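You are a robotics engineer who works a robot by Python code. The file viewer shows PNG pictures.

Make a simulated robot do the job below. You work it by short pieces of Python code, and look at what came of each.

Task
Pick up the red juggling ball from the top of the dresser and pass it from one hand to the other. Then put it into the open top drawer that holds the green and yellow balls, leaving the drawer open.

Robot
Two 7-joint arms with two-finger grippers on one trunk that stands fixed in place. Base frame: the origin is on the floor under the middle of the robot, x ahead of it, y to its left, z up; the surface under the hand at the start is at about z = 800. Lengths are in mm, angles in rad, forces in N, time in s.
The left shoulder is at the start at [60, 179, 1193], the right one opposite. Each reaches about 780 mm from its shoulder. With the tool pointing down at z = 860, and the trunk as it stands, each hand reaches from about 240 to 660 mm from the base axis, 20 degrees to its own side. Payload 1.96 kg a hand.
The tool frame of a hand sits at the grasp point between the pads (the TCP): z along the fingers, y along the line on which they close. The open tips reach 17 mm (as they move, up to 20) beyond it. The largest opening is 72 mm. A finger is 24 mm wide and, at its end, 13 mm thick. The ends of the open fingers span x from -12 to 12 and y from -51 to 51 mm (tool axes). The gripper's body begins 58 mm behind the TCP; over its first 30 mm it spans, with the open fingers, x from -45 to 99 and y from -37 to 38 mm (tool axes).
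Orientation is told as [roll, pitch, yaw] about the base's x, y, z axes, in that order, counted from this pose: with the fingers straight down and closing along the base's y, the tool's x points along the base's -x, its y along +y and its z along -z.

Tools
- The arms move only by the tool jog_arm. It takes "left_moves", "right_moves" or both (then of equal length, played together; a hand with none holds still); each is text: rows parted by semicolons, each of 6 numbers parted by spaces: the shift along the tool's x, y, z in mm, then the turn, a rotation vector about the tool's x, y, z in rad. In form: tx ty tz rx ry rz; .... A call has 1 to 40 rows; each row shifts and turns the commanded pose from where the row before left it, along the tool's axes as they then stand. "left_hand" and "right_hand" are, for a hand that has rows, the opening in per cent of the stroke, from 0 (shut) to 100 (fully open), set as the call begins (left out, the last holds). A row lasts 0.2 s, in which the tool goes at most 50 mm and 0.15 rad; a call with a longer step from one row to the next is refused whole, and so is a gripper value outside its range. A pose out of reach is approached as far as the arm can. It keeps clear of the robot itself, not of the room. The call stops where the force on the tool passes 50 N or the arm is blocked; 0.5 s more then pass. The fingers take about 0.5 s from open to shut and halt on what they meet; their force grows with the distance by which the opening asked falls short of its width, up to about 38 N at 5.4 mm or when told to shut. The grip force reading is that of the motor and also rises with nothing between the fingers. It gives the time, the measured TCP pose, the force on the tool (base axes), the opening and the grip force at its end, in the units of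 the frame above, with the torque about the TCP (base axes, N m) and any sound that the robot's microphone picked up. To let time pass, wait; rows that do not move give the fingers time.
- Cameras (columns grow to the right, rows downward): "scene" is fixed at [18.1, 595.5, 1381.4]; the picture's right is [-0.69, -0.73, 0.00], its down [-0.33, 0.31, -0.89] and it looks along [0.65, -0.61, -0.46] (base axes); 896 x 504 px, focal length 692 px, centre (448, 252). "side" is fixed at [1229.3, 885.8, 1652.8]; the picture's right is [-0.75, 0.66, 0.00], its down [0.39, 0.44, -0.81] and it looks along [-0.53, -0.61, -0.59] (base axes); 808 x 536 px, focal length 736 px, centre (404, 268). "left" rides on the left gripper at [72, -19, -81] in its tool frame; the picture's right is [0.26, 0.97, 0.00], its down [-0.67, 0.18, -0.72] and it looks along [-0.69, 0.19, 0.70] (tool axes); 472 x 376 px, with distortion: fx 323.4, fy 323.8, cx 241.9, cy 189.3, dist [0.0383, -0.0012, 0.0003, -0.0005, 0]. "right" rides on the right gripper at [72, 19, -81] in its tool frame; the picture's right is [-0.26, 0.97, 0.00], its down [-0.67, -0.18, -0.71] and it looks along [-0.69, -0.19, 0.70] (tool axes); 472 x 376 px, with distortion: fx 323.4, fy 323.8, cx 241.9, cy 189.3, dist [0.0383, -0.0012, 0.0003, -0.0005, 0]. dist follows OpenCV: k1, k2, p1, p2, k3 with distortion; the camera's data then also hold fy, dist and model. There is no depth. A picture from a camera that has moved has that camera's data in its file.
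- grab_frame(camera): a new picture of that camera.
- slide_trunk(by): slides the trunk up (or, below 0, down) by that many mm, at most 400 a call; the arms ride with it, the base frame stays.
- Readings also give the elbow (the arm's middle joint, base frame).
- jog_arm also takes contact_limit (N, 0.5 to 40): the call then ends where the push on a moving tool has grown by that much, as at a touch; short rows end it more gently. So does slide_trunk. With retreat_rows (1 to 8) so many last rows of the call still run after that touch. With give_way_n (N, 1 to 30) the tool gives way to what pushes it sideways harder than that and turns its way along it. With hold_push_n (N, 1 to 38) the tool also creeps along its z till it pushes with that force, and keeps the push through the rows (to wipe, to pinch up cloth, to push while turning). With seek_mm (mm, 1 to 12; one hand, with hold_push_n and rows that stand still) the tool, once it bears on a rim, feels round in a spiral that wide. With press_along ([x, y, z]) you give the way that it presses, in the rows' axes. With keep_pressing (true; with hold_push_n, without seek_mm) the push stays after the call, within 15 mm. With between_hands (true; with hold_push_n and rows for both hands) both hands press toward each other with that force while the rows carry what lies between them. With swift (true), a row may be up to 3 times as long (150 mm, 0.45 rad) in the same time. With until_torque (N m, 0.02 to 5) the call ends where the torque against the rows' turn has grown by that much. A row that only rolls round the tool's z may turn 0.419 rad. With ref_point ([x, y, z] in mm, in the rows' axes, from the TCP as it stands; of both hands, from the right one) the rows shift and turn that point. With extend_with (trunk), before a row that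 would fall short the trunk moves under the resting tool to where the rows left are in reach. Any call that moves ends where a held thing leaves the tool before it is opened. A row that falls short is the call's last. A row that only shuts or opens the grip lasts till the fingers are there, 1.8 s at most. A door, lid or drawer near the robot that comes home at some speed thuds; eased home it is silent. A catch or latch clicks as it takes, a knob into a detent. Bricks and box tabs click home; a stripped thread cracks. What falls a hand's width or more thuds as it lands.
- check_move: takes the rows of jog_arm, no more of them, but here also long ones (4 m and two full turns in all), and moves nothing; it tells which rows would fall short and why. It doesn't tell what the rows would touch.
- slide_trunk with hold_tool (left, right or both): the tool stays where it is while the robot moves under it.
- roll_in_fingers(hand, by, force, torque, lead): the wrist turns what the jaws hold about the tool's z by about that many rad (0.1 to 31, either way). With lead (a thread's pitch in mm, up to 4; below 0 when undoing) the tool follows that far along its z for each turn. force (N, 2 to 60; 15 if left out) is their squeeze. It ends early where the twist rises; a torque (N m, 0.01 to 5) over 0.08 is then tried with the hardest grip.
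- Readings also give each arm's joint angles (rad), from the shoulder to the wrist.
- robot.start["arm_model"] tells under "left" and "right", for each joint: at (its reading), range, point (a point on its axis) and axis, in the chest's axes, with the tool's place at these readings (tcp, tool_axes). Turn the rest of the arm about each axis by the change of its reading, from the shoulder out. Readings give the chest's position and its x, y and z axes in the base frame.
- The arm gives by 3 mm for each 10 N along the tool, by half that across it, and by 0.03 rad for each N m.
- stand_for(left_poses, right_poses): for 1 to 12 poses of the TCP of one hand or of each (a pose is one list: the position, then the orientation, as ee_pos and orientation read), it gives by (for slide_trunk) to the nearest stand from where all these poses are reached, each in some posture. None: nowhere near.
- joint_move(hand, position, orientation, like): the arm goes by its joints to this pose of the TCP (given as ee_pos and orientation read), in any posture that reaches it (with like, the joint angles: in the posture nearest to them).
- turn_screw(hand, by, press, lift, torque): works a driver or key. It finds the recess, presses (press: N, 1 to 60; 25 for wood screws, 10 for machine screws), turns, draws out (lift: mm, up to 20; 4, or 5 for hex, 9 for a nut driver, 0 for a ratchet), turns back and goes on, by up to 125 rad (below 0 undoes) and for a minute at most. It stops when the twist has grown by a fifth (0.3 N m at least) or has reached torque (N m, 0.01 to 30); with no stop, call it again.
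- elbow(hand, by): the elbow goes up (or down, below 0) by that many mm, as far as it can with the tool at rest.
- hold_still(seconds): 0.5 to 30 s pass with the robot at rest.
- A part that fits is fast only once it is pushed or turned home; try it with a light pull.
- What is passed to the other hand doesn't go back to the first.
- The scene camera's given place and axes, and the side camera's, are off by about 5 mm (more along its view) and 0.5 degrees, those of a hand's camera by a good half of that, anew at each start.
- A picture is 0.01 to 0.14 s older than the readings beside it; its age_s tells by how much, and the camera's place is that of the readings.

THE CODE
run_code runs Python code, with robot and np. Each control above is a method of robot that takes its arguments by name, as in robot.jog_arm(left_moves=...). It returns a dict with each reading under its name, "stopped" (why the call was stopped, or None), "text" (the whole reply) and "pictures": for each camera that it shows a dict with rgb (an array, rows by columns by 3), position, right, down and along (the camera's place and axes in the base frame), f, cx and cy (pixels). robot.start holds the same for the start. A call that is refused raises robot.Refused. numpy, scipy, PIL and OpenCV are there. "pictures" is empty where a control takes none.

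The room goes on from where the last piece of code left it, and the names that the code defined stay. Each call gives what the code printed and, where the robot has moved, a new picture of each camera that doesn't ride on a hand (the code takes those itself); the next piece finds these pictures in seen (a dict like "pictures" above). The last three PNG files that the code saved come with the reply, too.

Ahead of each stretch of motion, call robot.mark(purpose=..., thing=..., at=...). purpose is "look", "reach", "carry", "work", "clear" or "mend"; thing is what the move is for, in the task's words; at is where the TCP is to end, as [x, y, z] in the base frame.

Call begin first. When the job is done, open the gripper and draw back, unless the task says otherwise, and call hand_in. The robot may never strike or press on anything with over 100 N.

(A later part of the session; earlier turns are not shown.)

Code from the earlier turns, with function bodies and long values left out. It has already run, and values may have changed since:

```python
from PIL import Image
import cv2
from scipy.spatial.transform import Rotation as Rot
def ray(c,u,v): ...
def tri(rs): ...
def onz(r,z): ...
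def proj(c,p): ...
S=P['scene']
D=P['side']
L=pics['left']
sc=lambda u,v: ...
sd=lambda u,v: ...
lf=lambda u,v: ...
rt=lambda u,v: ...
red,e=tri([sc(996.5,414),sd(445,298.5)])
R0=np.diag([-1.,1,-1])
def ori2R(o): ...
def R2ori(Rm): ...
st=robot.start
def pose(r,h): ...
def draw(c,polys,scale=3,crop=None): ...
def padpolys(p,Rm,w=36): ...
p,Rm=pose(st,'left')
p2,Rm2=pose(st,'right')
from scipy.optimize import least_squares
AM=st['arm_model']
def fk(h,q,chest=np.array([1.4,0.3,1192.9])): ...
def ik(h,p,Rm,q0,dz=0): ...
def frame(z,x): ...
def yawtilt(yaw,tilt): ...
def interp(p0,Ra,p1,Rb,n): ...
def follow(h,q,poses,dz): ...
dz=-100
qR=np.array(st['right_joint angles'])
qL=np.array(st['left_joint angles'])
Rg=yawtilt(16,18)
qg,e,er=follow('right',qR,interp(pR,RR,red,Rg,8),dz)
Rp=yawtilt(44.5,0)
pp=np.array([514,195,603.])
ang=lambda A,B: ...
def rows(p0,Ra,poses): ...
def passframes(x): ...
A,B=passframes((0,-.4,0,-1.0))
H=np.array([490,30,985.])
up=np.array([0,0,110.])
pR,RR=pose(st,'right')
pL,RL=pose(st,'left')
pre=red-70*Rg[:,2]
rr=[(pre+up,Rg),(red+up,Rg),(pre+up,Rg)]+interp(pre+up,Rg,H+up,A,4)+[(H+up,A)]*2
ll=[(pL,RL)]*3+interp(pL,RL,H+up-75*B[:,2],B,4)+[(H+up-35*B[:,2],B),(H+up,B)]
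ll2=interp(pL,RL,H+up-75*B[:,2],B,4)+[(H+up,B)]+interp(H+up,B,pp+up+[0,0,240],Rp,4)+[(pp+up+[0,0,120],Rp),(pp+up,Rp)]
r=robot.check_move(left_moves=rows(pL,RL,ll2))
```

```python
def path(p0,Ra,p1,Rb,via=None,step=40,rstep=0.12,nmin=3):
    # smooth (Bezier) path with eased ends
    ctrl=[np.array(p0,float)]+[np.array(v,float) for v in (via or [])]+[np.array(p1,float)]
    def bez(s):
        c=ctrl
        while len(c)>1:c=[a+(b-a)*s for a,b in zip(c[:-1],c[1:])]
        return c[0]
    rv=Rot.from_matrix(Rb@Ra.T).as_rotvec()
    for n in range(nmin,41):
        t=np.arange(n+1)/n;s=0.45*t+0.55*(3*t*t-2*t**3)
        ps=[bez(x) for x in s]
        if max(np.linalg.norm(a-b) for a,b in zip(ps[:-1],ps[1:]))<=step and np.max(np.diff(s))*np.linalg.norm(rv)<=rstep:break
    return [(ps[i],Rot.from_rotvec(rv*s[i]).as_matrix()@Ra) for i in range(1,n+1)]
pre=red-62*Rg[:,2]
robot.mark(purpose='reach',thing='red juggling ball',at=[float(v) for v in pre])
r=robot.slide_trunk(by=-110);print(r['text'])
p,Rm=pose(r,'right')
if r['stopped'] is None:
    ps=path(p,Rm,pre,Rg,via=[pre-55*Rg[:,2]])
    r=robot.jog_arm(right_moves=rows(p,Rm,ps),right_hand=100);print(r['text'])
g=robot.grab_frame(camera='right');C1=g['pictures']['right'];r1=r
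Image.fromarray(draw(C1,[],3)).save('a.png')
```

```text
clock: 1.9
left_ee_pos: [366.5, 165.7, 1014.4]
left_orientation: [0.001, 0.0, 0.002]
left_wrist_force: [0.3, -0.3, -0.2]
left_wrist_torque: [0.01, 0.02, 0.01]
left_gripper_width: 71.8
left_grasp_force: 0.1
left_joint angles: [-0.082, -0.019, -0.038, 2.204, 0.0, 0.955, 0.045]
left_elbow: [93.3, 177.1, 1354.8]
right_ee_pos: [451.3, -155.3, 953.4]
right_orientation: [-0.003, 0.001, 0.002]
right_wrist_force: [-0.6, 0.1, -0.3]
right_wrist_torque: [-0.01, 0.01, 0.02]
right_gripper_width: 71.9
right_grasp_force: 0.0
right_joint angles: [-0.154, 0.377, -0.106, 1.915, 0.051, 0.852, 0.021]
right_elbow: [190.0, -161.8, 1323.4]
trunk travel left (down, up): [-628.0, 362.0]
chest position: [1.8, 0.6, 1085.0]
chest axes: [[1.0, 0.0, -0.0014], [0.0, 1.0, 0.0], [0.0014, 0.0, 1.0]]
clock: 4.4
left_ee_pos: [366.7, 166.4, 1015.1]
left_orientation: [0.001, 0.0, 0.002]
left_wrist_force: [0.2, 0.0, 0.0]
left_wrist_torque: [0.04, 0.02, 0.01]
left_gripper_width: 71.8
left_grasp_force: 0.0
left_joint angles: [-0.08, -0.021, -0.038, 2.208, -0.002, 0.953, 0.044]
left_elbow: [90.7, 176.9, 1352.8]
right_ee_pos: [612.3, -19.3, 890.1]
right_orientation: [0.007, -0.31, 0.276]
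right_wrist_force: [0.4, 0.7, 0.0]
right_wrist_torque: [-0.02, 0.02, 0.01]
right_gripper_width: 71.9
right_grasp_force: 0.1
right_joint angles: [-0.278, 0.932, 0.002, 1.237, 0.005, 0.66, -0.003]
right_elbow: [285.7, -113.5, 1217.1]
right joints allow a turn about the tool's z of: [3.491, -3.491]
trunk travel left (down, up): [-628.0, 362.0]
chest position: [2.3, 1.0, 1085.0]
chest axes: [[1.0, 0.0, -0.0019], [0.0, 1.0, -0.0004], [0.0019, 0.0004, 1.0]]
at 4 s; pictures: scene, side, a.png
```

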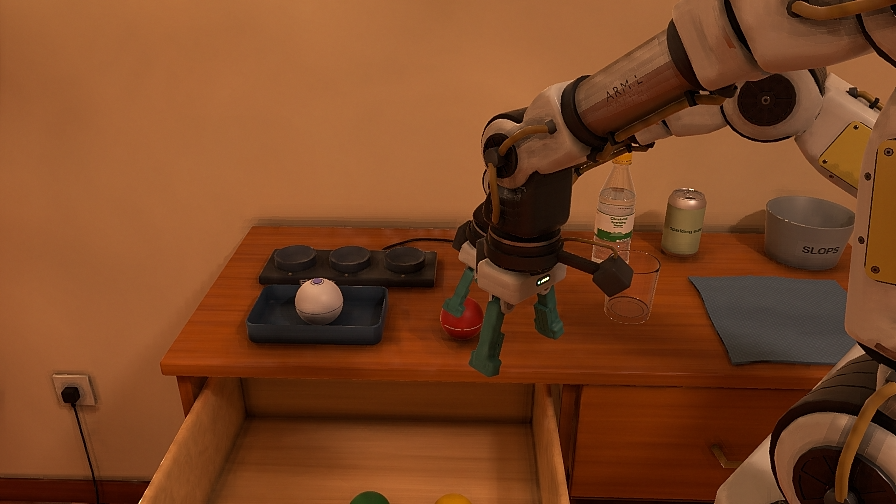

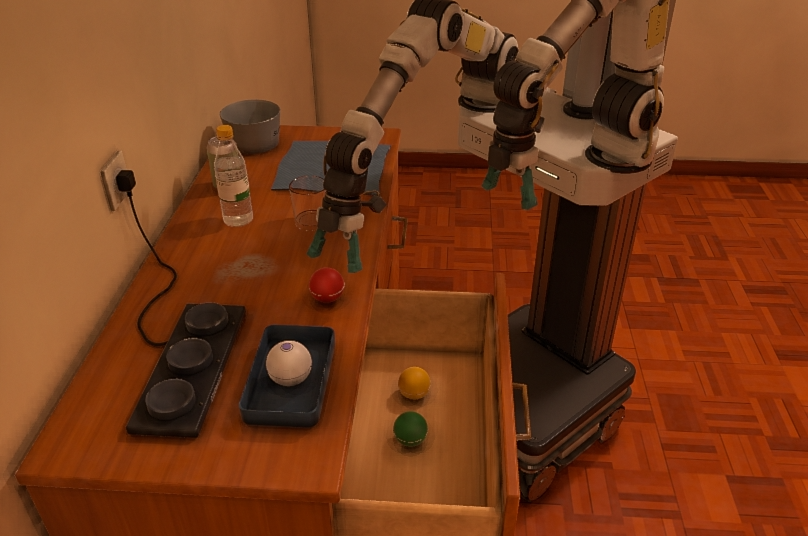

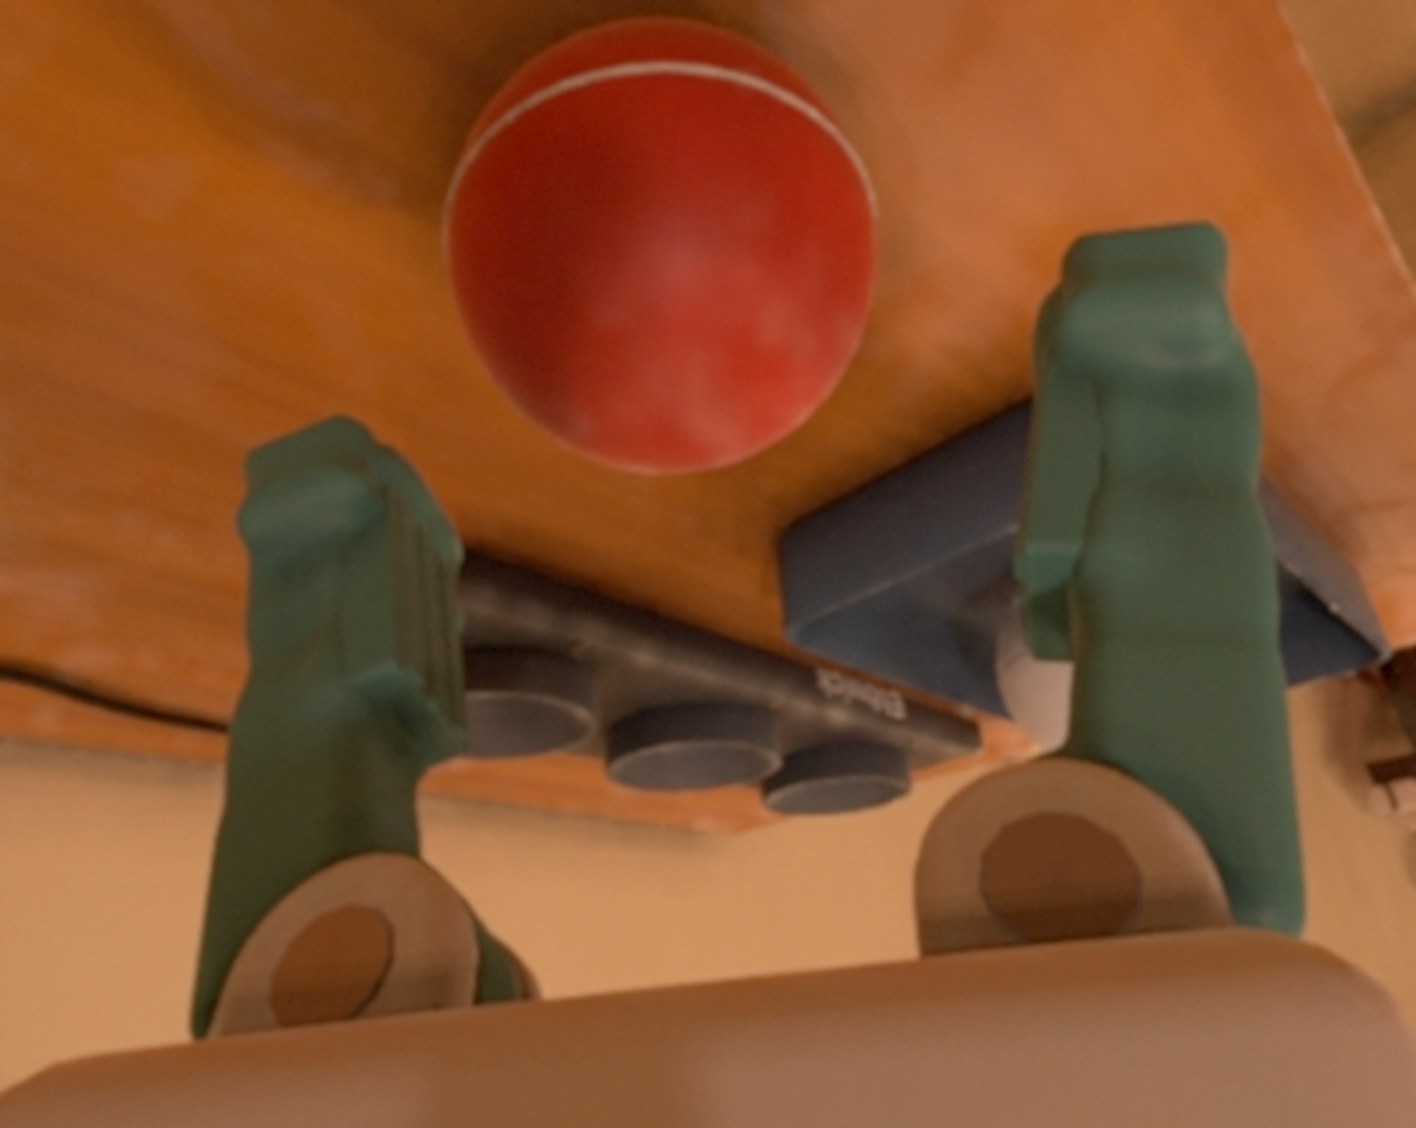

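```python
def redmask(c):
    im=cv2.GaussianBlur(c['rgb'].astype(np.float32),(0,0),0.8)
    Rr,G,Bb=im[...,0],im[...,1],im[...,2]
    return ((G-Bb)/(Rr+5)<0.10)&(G/(Rr+1)<0.30)&(Rr>35)
def conefit(c,pts,thr=0.004):
    ds=np.array([ray(c,u,v)[1] for u,v in pts]);best=None;rng=np.random.default_rng(0)
    for _ in range(600):
        i=rng.choice(len(ds),3,replace=False)
        try:w=np.linalg.solve(ds[i],np.ones(3))
        except: continue
        n=np.linalg.norm(w)
        if n<=1:continue
        inl=np.abs(np.arccos(np.clip(ds@w/n,-1,1))-np.arccos(1/n))<thr
        if best is None or inl.sum()>best.sum():best=inl
    w=np.linalg.lstsq(ds[best],np.ones(best.sum()),rcond=None)[0];n=np.linalg.norm(w)
    return w/n,np.arccos(1/n),best.mean()
def circ(c,axis,al):
    e1=np.cross(axis,[0,0,1.]);e1/=np.linalg.norm(e1);e2=np.cross(axis,e1)
    return [c['position']+100*(axis*np.cos(al)+np.sin(al)*(e1*np.cos(t)+e2*np.sin(t))) for t in np.linspace(0,2*np.pi,80)]
man=np.array([(660,16),(560,40),(490,104),(452,180),(442,240),(455,310),(500,390),(570,448),(660,473),(750,455),(820,400),(865,320),(879,225),(860,155),(815,85),(740,32)])/3
ax,al,fr=conefit(C1,man,0.006);print(ax,np.degrees(al),fr)
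p,Rm=pose(r1,'right')
for rad in (31,32,32.5,33):
    c=C1['position']+ax*rad/np.sin(al);print(rad,c,Rm.T@(c-p))
print('tri',tri([(C1['position'],ax),sc(996.5,414),sd(445,298.5)]))
def intool(c,p,Rm):
    d=dict(c);d['position']=Rm.T@(c['position']-p)
    for k in('right','down','along'):d[k]=Rm.T@c[k]
    return d
CT=intool(C1,p,Rm);print(CT['position'],CT['right'],CT['along'])
pl,Rl=pose(st,'left');LT=intool(L,pl,Rl);print(LT['position'])
def sym(ct,a,b):
    o,d=ray(ct,a[0]/3,a[1]/3);o2,d2=ray(ct,b[0]/3,b[1]/3);m=np.array([1,-1,1])
    return tri([(o,d),(o2*m,d2*m)])
def onx(ct,a,x):
    o,d=ray(ct,a[0]/3,a[1]/3);return o+d*(x-o[0])/d[0]
for nm,ct,a,b in [('R pivot',CT,(332,965),(1060,878)),('R tip outer',CT,(246,458),(1222,226)),('R tip inner',CT,(345,416),(1072,238)),('R pad rear',CT,(400,668),(1028,548)),
                  ('L pivot',LT,(323,897),(1038,975)),('L tip outer',LT,(188,250),(1156,466)),('L tip inner',LT,(340,260),(1058,428))]:
    print(nm,sym(ct,a,b),onx(ct,a,12),onx(ct,b,12))
Image.fromarray(draw(C1,[(circ(C1,ax,al),(0,255,255))],3)).save('a.png')
```

```text
[ 0.71  0.02 -0.7 ] 11.857745018741934 1.0
31 [625.13 -22.8  840.62] [ 4.25 -7.22 50.55]
32 [628.58 -22.71 837.19] [ 2.11 -8.1  54.83]
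32.5 [630.31 -22.66 835.47] [ 1.03 -8.54 56.97]
33 [632.04 -22.61 833.76] [-0.04 -8.98 59.11]
tri (array([633.36, -18.02, 829.03]), array([5.11, 4.23, 3.2 ]))
[ 70.65  20.09 -82.13] [-0.26  0.97  0.  ] [-0.69 -0.19  0.7 ]
[ 71.96 -19.57 -81.69]
R pivot (array([ 10.33, -25.31, -53.46]), array([0.03, 0.03])) [ 12.   -24.06 -54.22] [ 12.    25.16 -54.28]
R tip outer (array([ 13.15, -55.48,   9.98]), array([0.26, 0.26])) [ 12.   -56.68  11.31] [12.   56.33 12.32]
R tip inner (array([ 14.99, -41.59,  11.29]), array([0.31, 0.31])) [ 12.   -44.59  15.68] [12.   42.86 16.96]
R pad rear (array([  7.21, -29.82, -22.88]), array([0.31, 0.31])) [ 12.   -25.89 -27.75] [ 12.    29.11 -26.97]
L pivot (array([ -7.41, -31.2 , -45.96]), array([0.17, 0.17])) [ 12.   -28.35 -54.83] [ 12.    18.82 -54.56]
L tip outer (array([ -4.62, -69.53,  34.54]), array([0.37, 0.37])) [ 12.   -58.54   8.79] [12.   50.47  9.85]
L tip inner (array([ -1.37, -51.28,  34.55]), array([0.06, 0.06])) [ 12.   -45.52  13.44] [12.   38.33 13.27]
at 4 s; pictures: a.png
```

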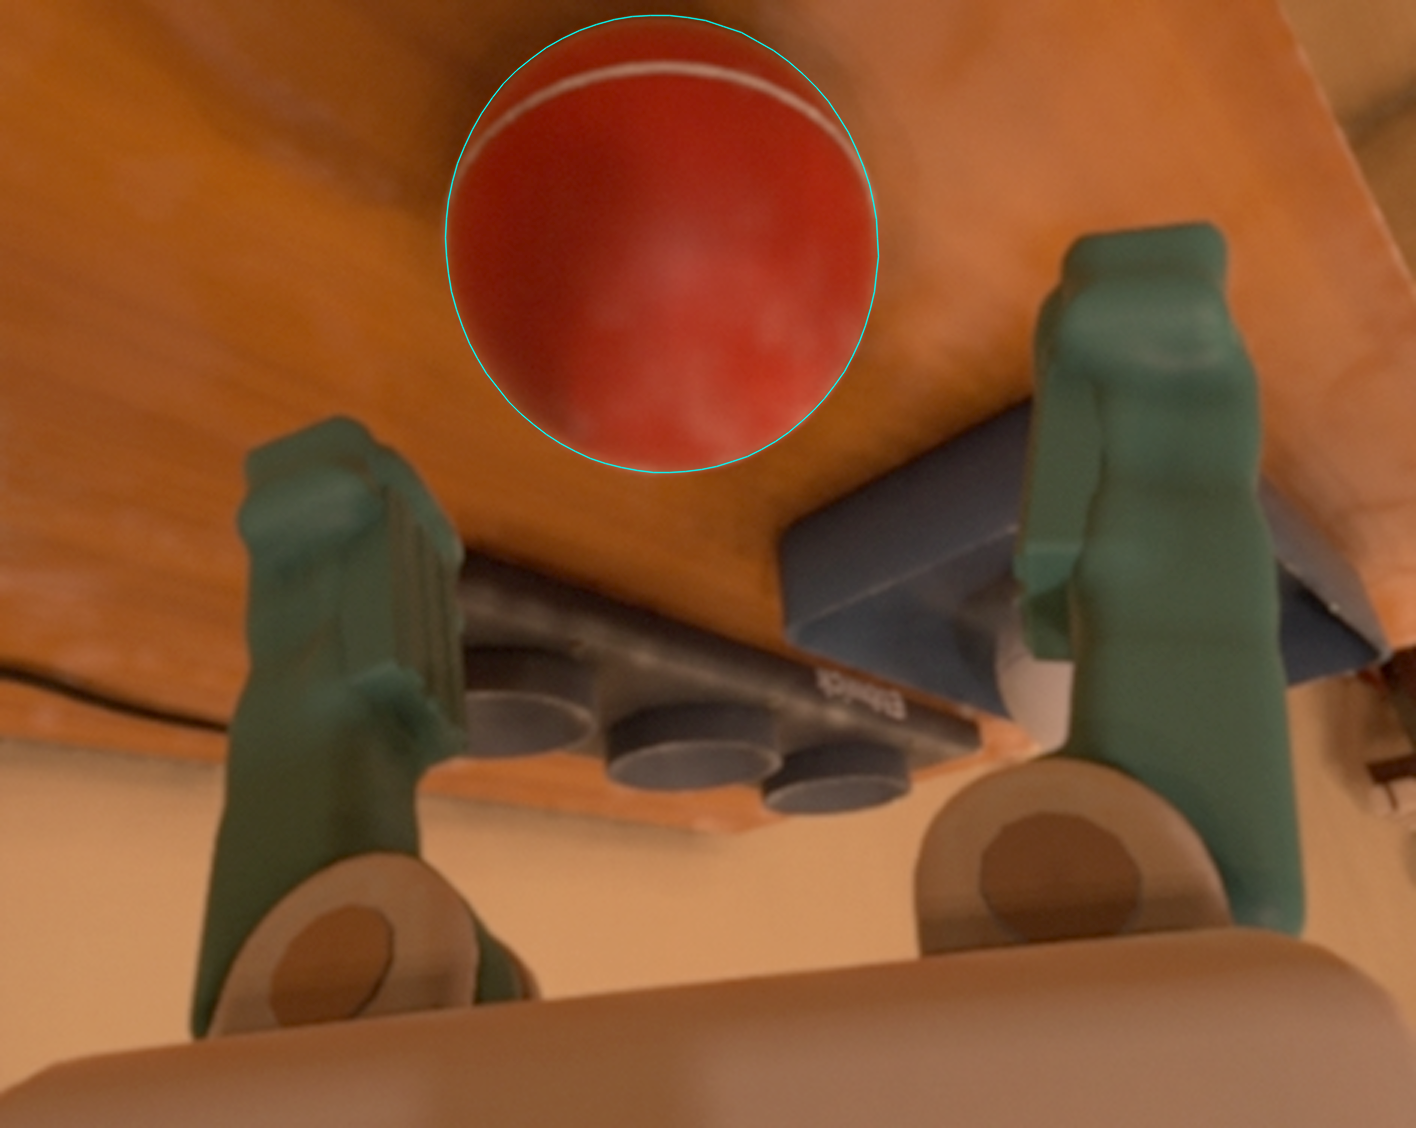

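```python
D1=seen['side'];S1=seen['scene']
def tips(p,Rm):
    out=[]
    for s in(1,-1):
        out.append(([p+Rm@np.array(q) for q in [(12,s*41,17),(12,s*54,13),(-12,s*54,13),(-12,s*41,17),(12,s*41,17)]],(0,255,255)))
    return out
def ballc(c,cen,rad=32.5):
    v=cen-c['position'];return circ(c,v/np.linalg.norm(v),np.arcsin(rad/np.linalg.norm(v)))
cen=C1['position']+ax*32.5/np.sin(al)
a=draw(D1,tips(p,Rm)+[(ballc(D1,cen),(255,255,0))],8,(290,200,390,315))
b=draw(S1,tips(p,Rm)+[(ballc(S1,cen),(255,255,0))],8,(420,240,520,355))
Image.fromarray(np.hstack([a,b])).save('a.png')
```

```text
at 4 s; pictures: a.png
```

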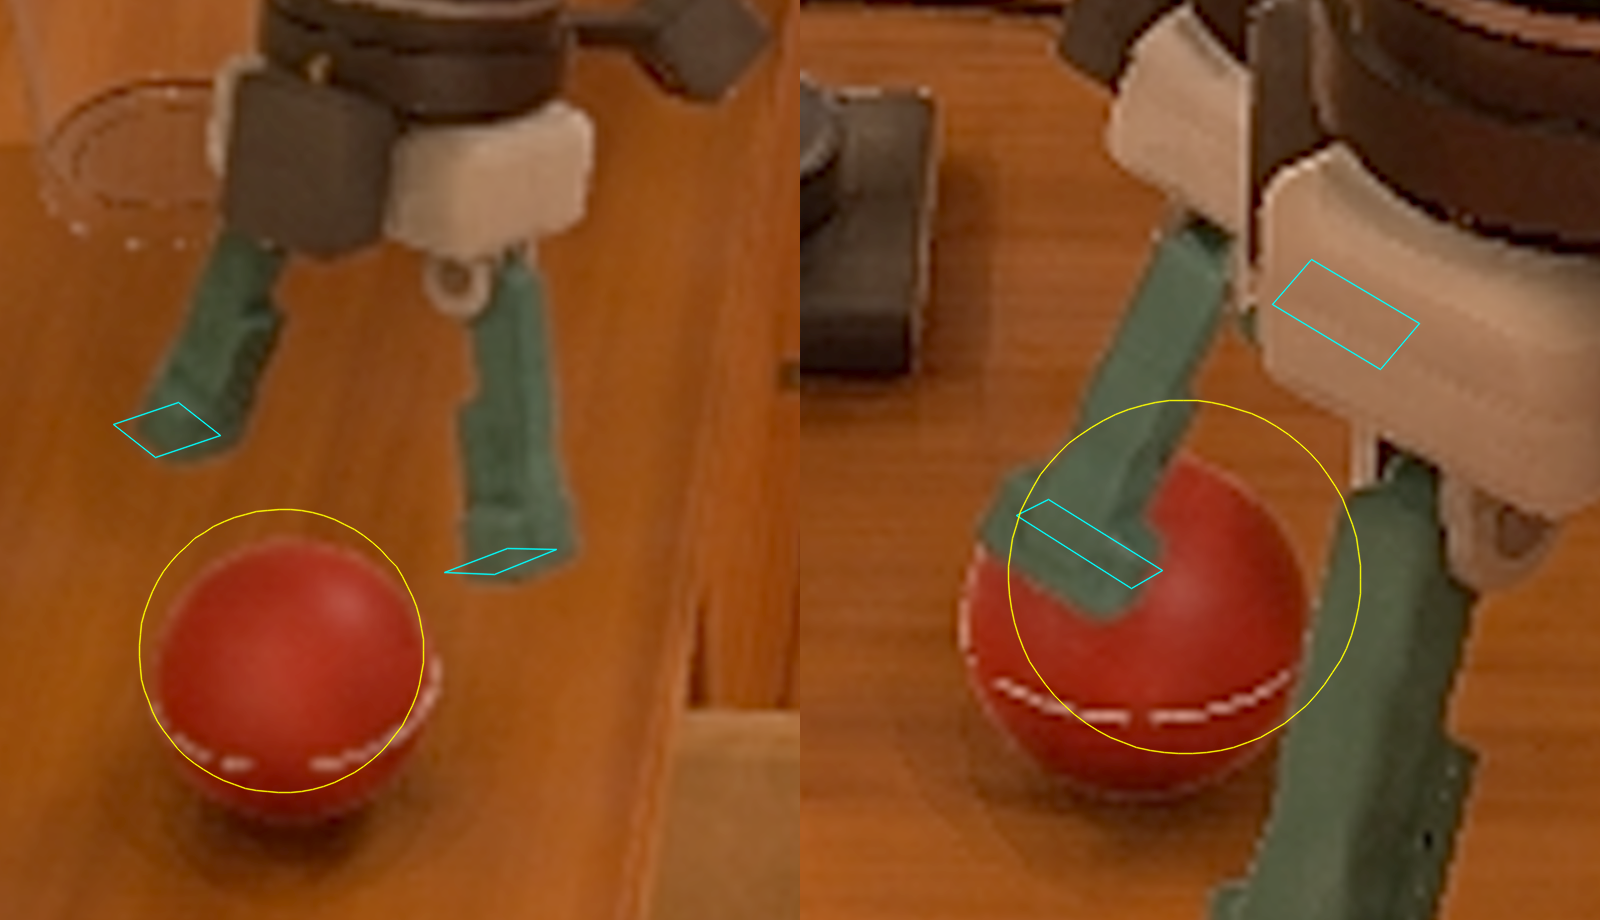

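```python
p,Rm=pose(r1,'right')
tgt=p+Rm@np.array([0.3,-8.0,58.5])
robot.mark(purpose='reach',thing='red juggling ball',at=[float(v) for v in tgt])
r=robot.jog_arm(right_moves='0.1 -4 11 0 0 0; 0.2 -3.5 17 0 0 0; 0 -0.5 15 0 0 0; 0 0 10.5 0 0 0; 0 0 5 0 0 0');print(r['text'])
C2=robot.grab_frame(camera='right')['pictures']['right'];r2=r
f=np.linalg.norm(r['right_wrist_force'])
if r['stopped'] is None and f<3:
    r=robot.jog_arm(right_moves='0 0 0 0 0 0',right_hand=82);print(r['text'])
C3=robot.grab_frame(camera='right')['pictures']['right'];r3=r
Image.fromarray(np.hstack([draw(C2,[],2),draw(C3,[],2)])).save('a.png')
```

```text
clock: 5.9
left_ee_pos: [366.6, 166.1, 1015.1]
left_orientation: [0.001, 0.0, 0.0]
left_wrist_force: [0.0, 0.6, 0.4]
left_wrist_torque: [0.03, -0.01, 0.0]
left_gripper_width: 71.8
left_grasp_force: 0.0
left_joint angles: [-0.08, -0.021, -0.038, 2.208, -0.002, 0.953, 0.044]
left_elbow: [90.7, 176.9, 1352.8]
right_ee_pos: [632.8, -23.6, 834.5]
right_orientation: [-0.004, -0.314, 0.28]
right_wrist_force: [-0.2, -0.9, 1.1]
right_wrist_torque: [-0.01, 0.01, -0.03]
right_gripper_width: 71.9
right_grasp_force: 0.1
right_joint angles: [-0.267, 1.129, 0.0, 1.065, 0.0, 0.63, -0.014]
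right_elbow: [310.1, -110.3, 1170.5]
right joints allow a turn about the tool's z of: [3.491, -3.491]
trunk travel left (down, up): [-628.0, 362.0]
chest position: [2.1, 0.8, 1085.0]
chest axes: [[1.0, -0.0001, -0.0018], [0.0001, 1.0, -0.0002], [0.0018, 0.0002, 1.0]]
clock: 6.7
left_ee_pos: [366.7, 166.2, 1015.1]
left_orientation: [0.001, 0.0, 0.002]
left_wrist_force: [-0.4, -0.1, 0.3]
left_mean force: [-0.13, -0.3, -0.03]
left_wrist_torque: [0.03, 0.01, 0.04]
left_gripper_width: 71.8
left_grasp_force: 0.1
left_joint angles: [-0.08, -0.021, -0.038, 2.208, -0.002, 0.953, 0.044]
left_elbow: [90.7, 176.9, 1352.8]
right_ee_pos: [631.8, -22.1, 835.7]
right_orientation: [-0.005, -0.313, 0.281]
right_wrist_force: [0.9, -2.0, 2.7]
right_mean force: [0.18, -1.73, 1.98]
right_wrist_torque: [-0.08, -0.03, 0.0]
right_gripper_width: 68.3
right_grasp_force: 30.4
right_joint angles: [-0.269, 1.131, -0.002, 1.061, -0.002, 0.634, -0.01]
right_elbow: [310.1, -110.3, 1170.5]
right joints allow a turn about the tool's z of: [3.491, -3.491]
trunk travel left (down, up): [-628.0, 362.0]
chest position: [2.2, 0.8, 1085.0]
chest axes: [[1.0, 0.0, -0.0018], [0.0, 1.0, -0.0002], [0.0018, 0.0002, 1.0]]
at 7 s; pictures: scene, side, a.png
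```

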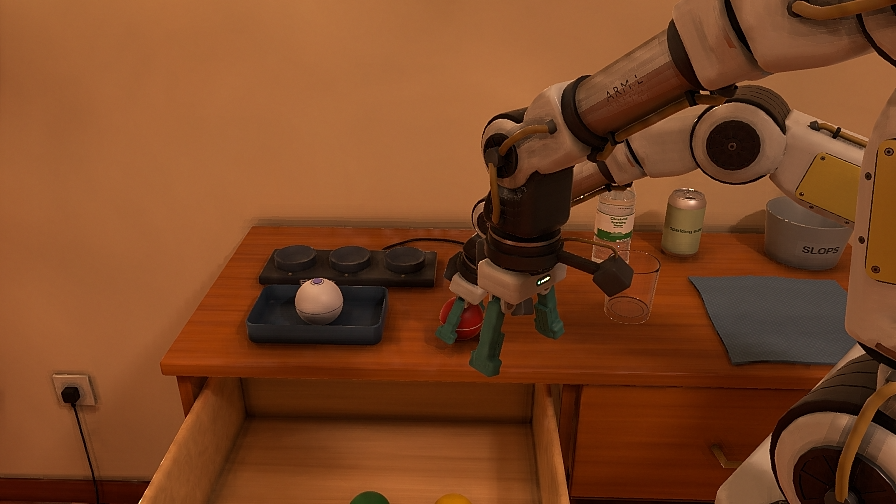

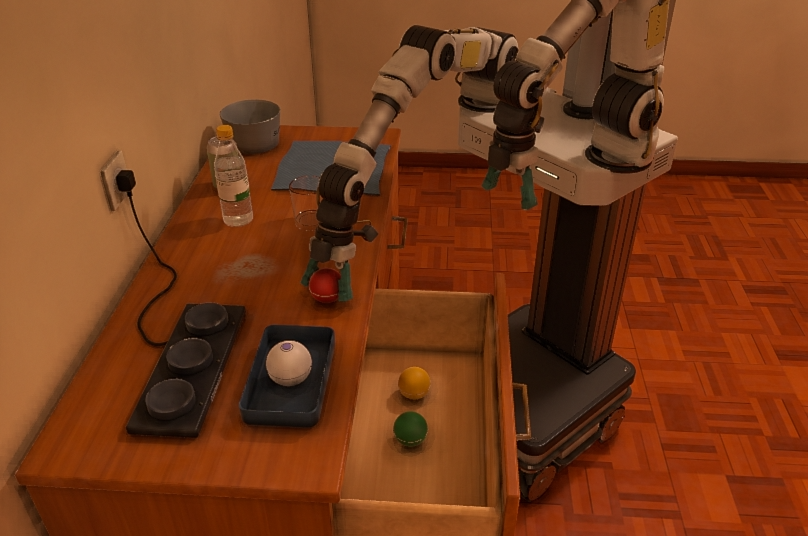

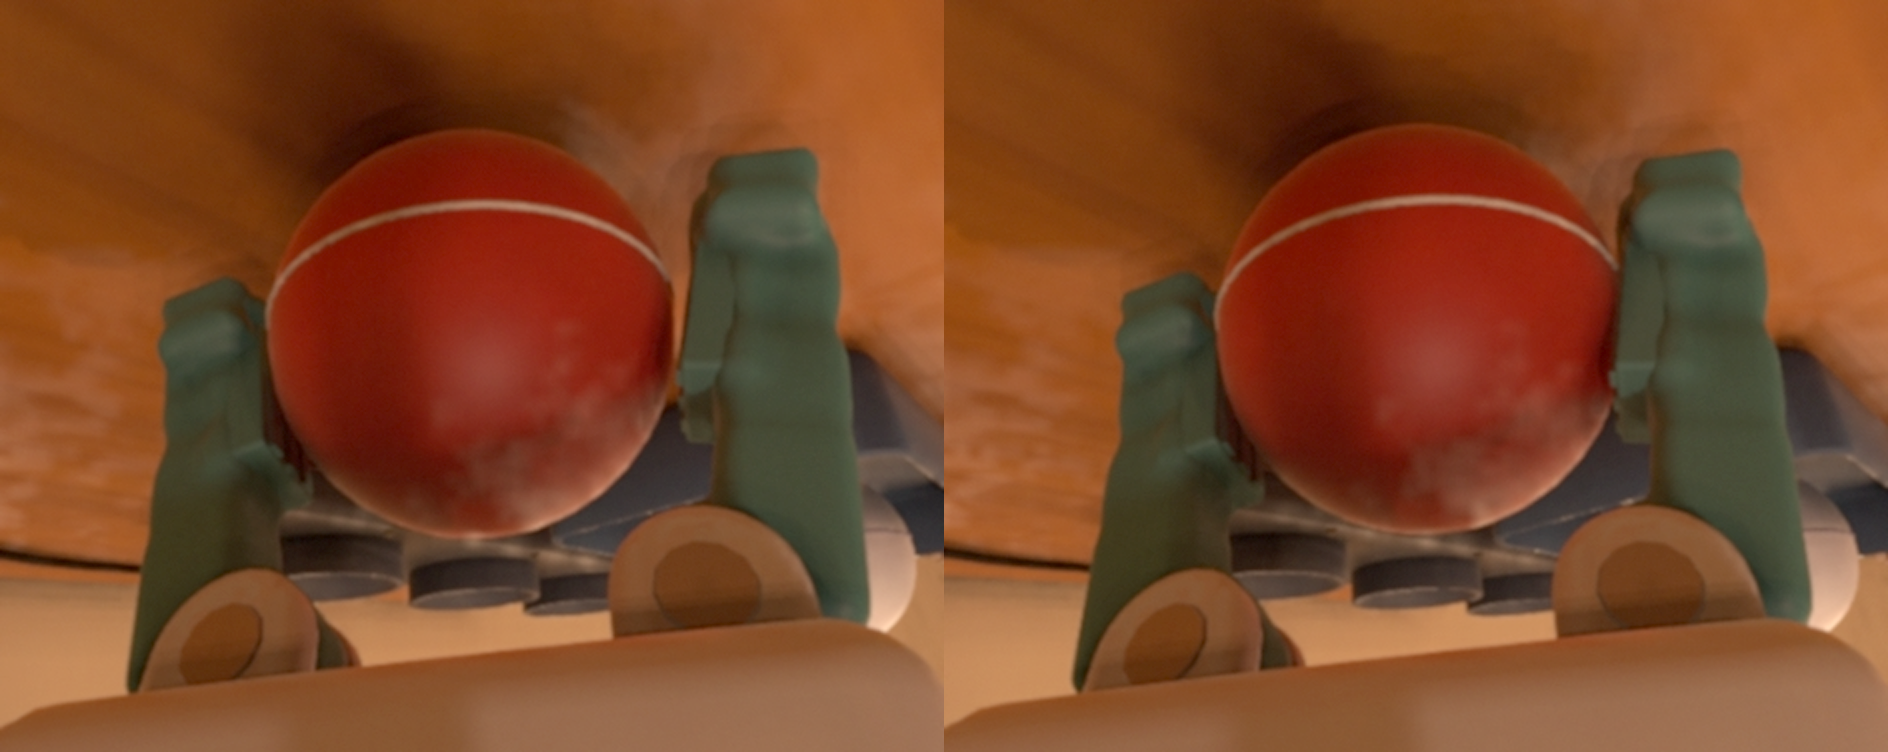

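```python
def edgepts(c,cen,rad,n=90,span=8):
    # refine an outline along radial lines by the strongest change in redness
    im=cv2.GaussianBlur(c['rgb'].astype(np.float32),(0,0),0.7)
    feat=im[...,1]/(im[...,0]+8)
    from scipy.ndimage import map_coordinates
    out=[]
    for t in np.linspace(0,2*np.pi,n,endpoint=False):
        rr=np.arange(rad-span,rad+span,0.25);u=cen[0]+rr*np.cos(t);v=cen[1]+rr*np.sin(t)
        if u.min()<1 or v.min()<1 or u.max()>im.shape[1]-2 or v.max()>im.shape[0]-2:continue
        gq=np.gradient(map_coordinates(feat,[v,u],order=1));i=np.argmax(gq)
        out.append((u[i]+.5,v[i]+.5))
    return np.array(out)
ep=edgepts(C3,((1416-944)/2,328/2),102)
ax3,al3,fr=conefit(C3,ep,0.004);print(np.degrees(al3),fr)
p3,R3=pose(r3,'right')
for rad in (32,32.5,33,33.5,34):
    c=C3['position']+ax3*rad/np.sin(al3);c1=C1['position']+ax*rad/np.sin(al);print(rad,c,R3.T@(c-p3),'earlier',c1)
print(tri([(C3['position'],ax3),(C1['position'],ax)]))
Image.fromarray(draw(C3,[(circ(C3,ax3,al3),(0,255,255))],2)).save('a.png')
A,B=passframes((0,-.35,0,-.9))
H=np.array([500,35,975.])
pL,RL=pose(r3,'left')
preL=H-72*B[:,2]
def path2(pa,pb):
    n=max(len(pa),len(pb));return pa+[pa[-1]]*(n-len(pa)),pb+[pb[-1]]*(n-len(pb))
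def pathn(p0,Ra,p1,Rb,n,via=None,r0=0,r1=1):
    ctrl=[np.array(p0,float)]+[np.array(v,float) for v in (via or [])]+[np.array(p1,float)]
    def bez(s):
        c=ctrl
        while len(c)>1:c=[a+(b-a)*s for a,b in zip(c[:-1],c[1:])]
        return c[0]
    ease=lambda t:0.45*t+0.55*(3*t*t-2*t**3)
    rv=Rot.from_matrix(Rb@Ra.T).as_rotvec();out=[]
    for i in range(1,n+1):
        t=i/n;out.append((bez(ease(t)),Rot.from_rotvec(rv*ease(np.clip((t-r0)/(r1-r0),0,1))).as_matrix()@Ra))
    return out
def mx(s):
    a=np.array([[float(x) for x in row.split()] for row in s.split(';')]);return np.linalg.norm(a[:,:3],axis=1).max(),np.linalg.norm(a[:,3:],axis=1).max()
psR=pathn(p3,R3,H,A,16,via=[p3+[-15,0,120]],r0=0.12)
psL=pathn(pL,RL,preL,B,16,via=[preL-60*B[:,2]])
rowsR=rows(p3,R3,psR);rowsL=rows(pL,RL,psL);print(mx(rowsR),mx(rowsL))
print(robot.check_move(right_moves=rowsR,left_moves=rowsL)['text'])
for (a,Ra),(b,Rb) in zip(psR,psL):print(a,'cam',a+Ra@[90,19,-75],'wrist',a-188*Ra[:,2],'L',b,'%.0f'%np.linalg.norm(a-b))
```

```text
17.47542148872405 0.6444444444444445
32 [629.13 -22.3  835.84] [ 2.45  0.55 -0.94] earlier [628.58 -22.71 837.19]
32.5 [630.56 -22.21 835.  ] [1.37 0.24 0.29] earlier [630.31 -22.66 835.47]
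33 [632.   -22.12 834.16] [ 0.3  -0.06  1.52] earlier [632.04 -22.61 833.76]
33.5 [633.43 -22.03 833.32] [-0.78 -0.37  2.76] earlier [633.76 -22.57 832.04]
34 [634.87 -21.94 832.48] [-1.86 -0.68  3.99] earlier [635.49 -22.52 830.33]
(array([630.91, -22.41, 834.83]), array([0.23, 0.23]))
(np.float64(16.06056661516025), np.float64(0.11616745929906533)) (np.float64(13.041207766154175), np.float64(0.09988290244080816))
left hand would fall short: row 5 (row 5: joint 6 at its end (1 is at the shoulder); short by 13.0 mm and 0.087 rad; another posture of the arm reaches the last pose; with extend_with the robot looks for a place from which the rows are in reach)
[630.65 -22.03 843.81] cam [520.85 -33.56 887.37] wrist [ 574.77  -37.18 1022.68] L [ 374.6   165.6  1015.37] 361
[628.75 -21.74 854.23] cam [518.93 -33.6  897.63] wrist [ 572.71  -37.41 1032.99] L [ 384.71  164.62 1015.64] 347
[625.89 -21.06 866.29] cam [515.81 -38.27 907.19] wrist [ 567.31  -45.02 1043.32] L [ 396.34  163.17 1015.82] 330
[621.84 -19.85 879.36] cam [511.79 -44.11 916.6 ] wrist [ 560.39  -54.96 1053.53] L [ 408.85  161.15 1015.85] 311
[616.43 -17.99 892.82] cam [506.98 -50.53 925.19] wrist [ 552.31  -66.58 1062.74] L [ 421.61  158.47 1015.66] 290
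[609.56 -15.39 906.13] cam [501.53 -56.94 932.43] wrist [ 543.48  -79.16 1070.18] L [ 434.07  155.09 1015.19] 268
[601.18 -12.   918.83] cam [495.61 -62.77 937.9 ] wrist [ 534.34  -91.96 1075.3 ] L [ 445.78  151.   1014.41] 245
[591.35  -7.83 930.53] cam [489.35 -67.53 941.41] wrist [ 525.26 -104.25 1077.76] L [ 456.35  146.22 1013.3 ] 221
[580.24  -2.93 940.95] cam [482.91 -70.82 942.93] wrist [ 516.56 -115.35 1077.52] L [ 465.54  140.84 1011.89] 197
[568.11   2.56 949.94] cam [476.39 -72.4  942.64] wrist [ 508.47 -124.71 1074.79] L [ 473.21  134.97 1010.2 ] 174
[555.33   8.48 957.41] cam [469.9  -72.22 940.83] wrist [ 501.13 -132.   1069.98] L [ 479.31  128.81 1008.31] 151
[542.35  14.59 963.38] cam [463.55 -70.43 937.91] wrist [ 494.61 -137.07 1063.71] L [ 483.91  122.56 1006.29] 130
[529.71  20.61 967.95] cam [457.49 -67.37 934.35] wrist [ 488.91 -140.04 1056.66] L [ 487.16  116.48 1004.25] 111
[518.01  26.24 971.27] cam [451.89 -63.54 930.62] wrist [ 484.05 -141.26 1049.6 ] L [ 489.27  110.86 1002.31] 95
[507.89  31.15 973.56] cam [446.98 -59.55 927.19] wrist [ 480.03 -141.22 1043.25] L [ 490.52  106.   1000.59] 81
[500.  35. 975.] cam [443.04 -56.05 924.49] wrist [ 476.9  -140.51 1038.29] L [491.15 102.22 999.24] 72
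at 7 s; pictures: scene, side, a.png
```

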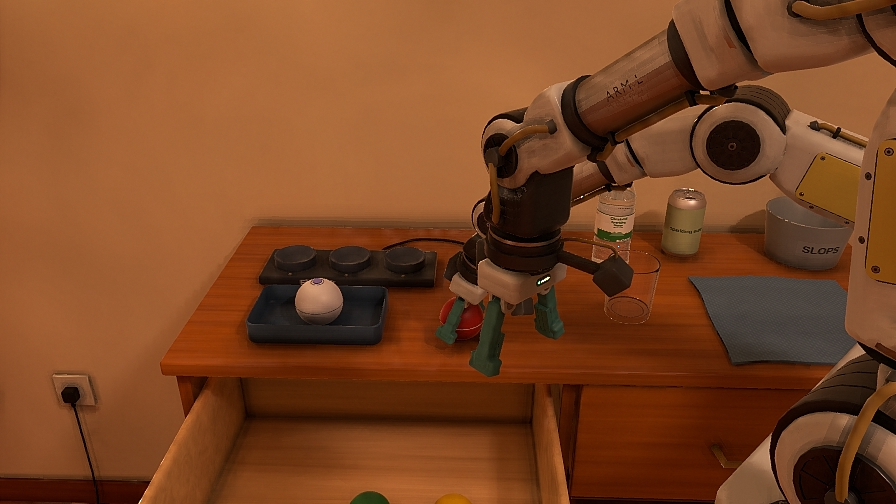

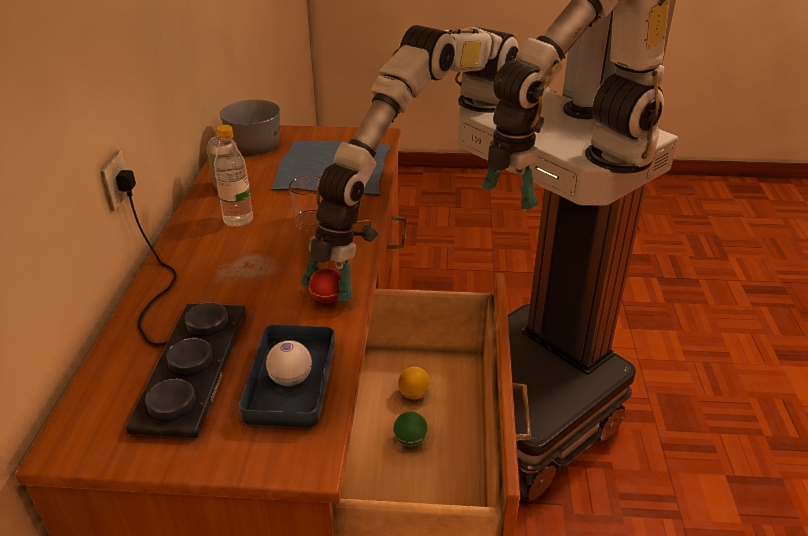

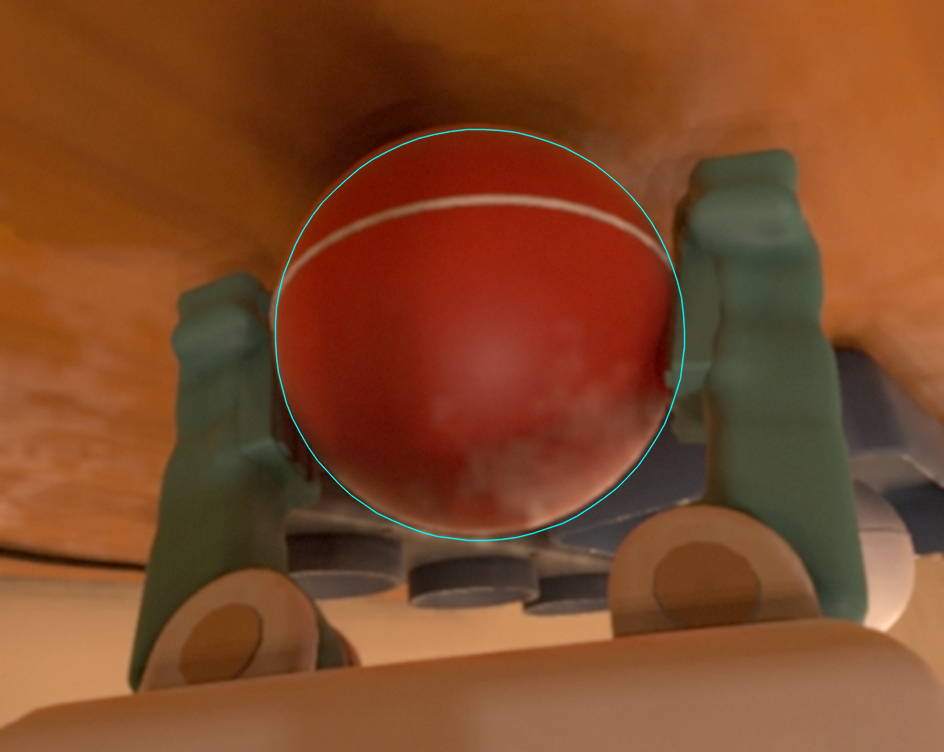

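```python
def leftpath(B,preL,n,fw,r0=0.0):
    ps=pathn(pL,RL,preL,B,n,via=[preL-60*B[:,2]+[fw[1],0,0]],r0=r0)
    out=[]
    for i,(p,Rm) in enumerate(ps):
        t=(i+1)/n
        out.append((p,Rot.from_euler('y',-fw[0]*np.sin(np.pi*t**0.8)).as_matrix()@Rm))
    return out
res={}
for x in [(0,-.35,0,-.9),(0,-.6,0,-1.0),(0.2,-.6,0,-1.0),(-0.2,-.5,0,-1.0)]:
  for fw in [(0,0),(0.12,0),(0.22,0),(0.15,30)]:
    A,B=passframes(x);preL=H-72*B[:,2]
    psL=leftpath(B,preL,16,fw)
    ext=[(H-40*B[:,2],B),(H,B)]
    rl=rows(pL,RL,psL+ext)
    t=robot.check_move(left_moves=rl)['text'];print(x,fw,'%.3f'%mx(rl)[1],t[:130])
```

```text
(0, -0.35, 0, -0.9) (0, 0) 0.100 left hand would fall short: row 5 (row 5: joint 6 at its end (1 is at the shoulder); short by 13.0 mm and 0.087 rad; another postu
(0, -0.35, 0, -0.9) (0.12, 0) 0.100 every row is in reach
(0, -0.35, 0, -0.9) (0.22, 0) 0.101 every row is in reach
(0, -0.35, 0, -0.9) (0.15, 30) 0.100 every row is in reach
(0, -0.6, 0, -1.0) (0, 0) 0.101 every row is in reach
(0, -0.6, 0, -1.0) (0.12, 0) 0.100 every row is in reach
(0, -0.6, 0, -1.0) (0.22, 0) 0.100 every row is in reach
(0, -0.6, 0, -1.0) (0.15, 30) 0.100 every row is in reach
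(0.2, -0.6, 0, -1.0) (0, 0) 0.111 every row is in reach
(0.2, -0.6, 0, -1.0) (0.12, 0) 0.110 every row is in reach
(0.2, -0.6, 0, -1.0) (0.22, 0) 0.109 every row is in reach
(0.2, -0.6, 0, -1.0) (0.15, 30) 0.110 every row is in reach
(-0.2, -0.5, 0, -1.0) (0, 0) 0.092 left hand would fall short: row 4, 6, 8 (row 4: joint 6 at its end (1 is at the shoulder); short by 6.0 mm and 0.035 rad; another 
(-0.2, -0.5, 0, -1.0) (0.12, 0) 0.092 left hand would fall short: row 13 (row 13: joint 6 at its end (1 is at the shoulder); short by 3.0 mm and 0.035 rad; another post
(-0.2, -0.5, 0, -1.0) (0.22, 0) 0.092 left hand would fall short: row 16 (row 16: joint 6 at its end (1 is at the shoulder); short by 3.0 mm and 0.052 rad; another post
(-0.2, -0.5, 0, -1.0) (0.15, 30) 0.092 left hand would fall short: row 13, 14 (row 13: joint 6 at its end (1 is at the shoulder); short by 3.0 mm and 0.035 rad; another
at 7 s; pictures: scene, side
```

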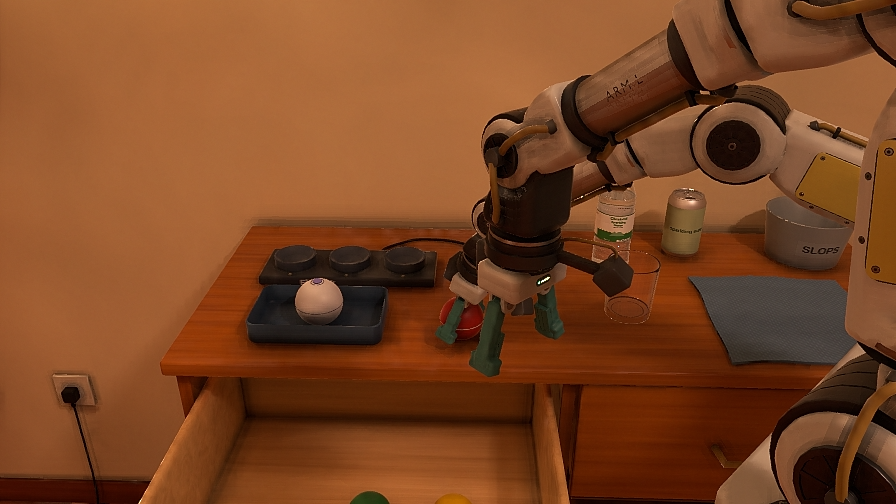

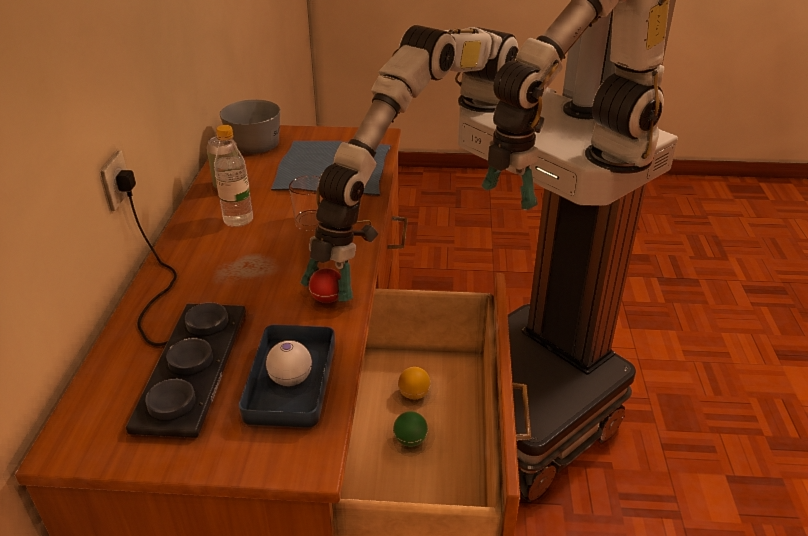

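```python
A,B=passframes((0.05,-.55,0,-.95))
H=np.array([500,35,980.]);preL=H-72*B[:,2]
psR=pathn(p3,R3,H,A,16,via=[p3+[-15,0,120]],r0=0.12)
psL=leftpath(B,preL,16,(0.12,0))
rowsR=rows(p3,R3,psR);rowsL=rows(pL,RL,psL);print(mx(rowsR),mx(rowsL))
# clearance of the two hands at the pass
def boxpts(lo,hi,n=7):
    g=np.meshgrid(*[np.linspace(a,b,n) for a,b in zip(lo,hi)]);return np.c_[[x.ravel() for x in g]].T
def handpts(side):
    out=[boxpts((-45,-40,-110),(35,40,-58)),boxpts((60,side*19-22,-110),(99,side*19+22,-65))]
    for s in(1,-1):
        f=boxpts((-12,0,-55),(12,14,18),9);f[:,1]=s*(f[:,1]+41+(f[:,2]-17)*0.28);out+= [f,boxpts((-12,s*14,-58),(12,s*36,-43),4)]
    return np.vstack(out)
from scipy.spatial import cKDTree
hr=handpts(1)@A.T;hl=handpts(-1)@B.T
print('gap between hands',cKDTree(hr).query(hl)[0].min())
t1=robot.check_move(right_moves=rowsR+'; 0 0 0 0 0 0; 0 0 0 0 0 0',left_moves=rows(pL,RL,psL+[(H-36*B[:,2],B),(H,B)]))['text'];print(t1)
t2=robot.check_move(left_moves=rows(pL,RL,psL+[(H,B)]+pathn(H,B,pp+[0,0,240],Rp,14,via=[H-80*B[:,2]])+[(pp+[0,0,120],Rp),(pp,Rp)]))['text'];print(t2)
if t1.startswith('every') and mx(rowsR)[1]<0.15:
    robot.mark(purpose='carry',thing='red juggling ball, to pass it to the left hand',at=[float(v) for v in H])
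    r=robot.jog_arm(right_moves=rowsR,left_moves=rowsL,left_hand=100);print(r['text']);r4=r
    L4=robot.grab_frame(camera='left')['pictures']['left'];C4=robot.grab_frame(camera='right')['pictures']['right']
    Image.fromarray(draw(L4,[],3)).save('a.png');Image.fromarray(draw(C4,[],3)).save('b.png')
```

```text
(np.float64(16.341939909325333), np.float64(0.1272441464272522)) (np.float64(11.835218629159327), np.float64(0.10233239614120253))
gap between hands 9.144837949632294
every row is in reach
every row is in reach
clock: 11.2
left_ee_pos: [482.4, 100.1, 1001.4]
left_orientation: [-1.284, -0.086, 0.214]
left_wrist_force: [-0.8, -0.1, 0.0]
left_wrist_torque: [0.01, 0.03, -0.01]
left_gripper_width: 71.8
left_grasp_force: 0.0
left_joint angles: [0.991, 0.826, 0.881, 1.929, 0.908, 0.927, -0.815]
left_elbow: [199.1, 340.9, 1250.0]
right_ee_pos: [498.7, 33.4, 980.4]
right_orientation: [0.099, -1.243, 1.305]
right_wrist_force: [0.2, 0.4, -0.8]
right_wrist_torque: [0.0, -0.01, -0.01]
right_gripper_width: 68.3
right_grasp_force: 36.4
right_joint angles: [0.866, 1.367, 1.312, 1.833, 0.002, 0.468, -1.557]
right_elbow: [258.0, -361.7, 1130.8]
left joints allow a turn about the tool's z of: [3.491, -3.84]
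right joints allow a turn about the tool's z of: [5.411, -2.269]
trunk travel left (down, up): [-628.0, 362.0]
chest position: [1.5, 0.6, 1082.7]
chest axes: [[1.0, 0.0, -0.0021], [0.0, 1.0, -0.0002], [0.0021, 0.0002, 1.0]]
at 11 s; pictures: scene, side, a.png, b.png
```

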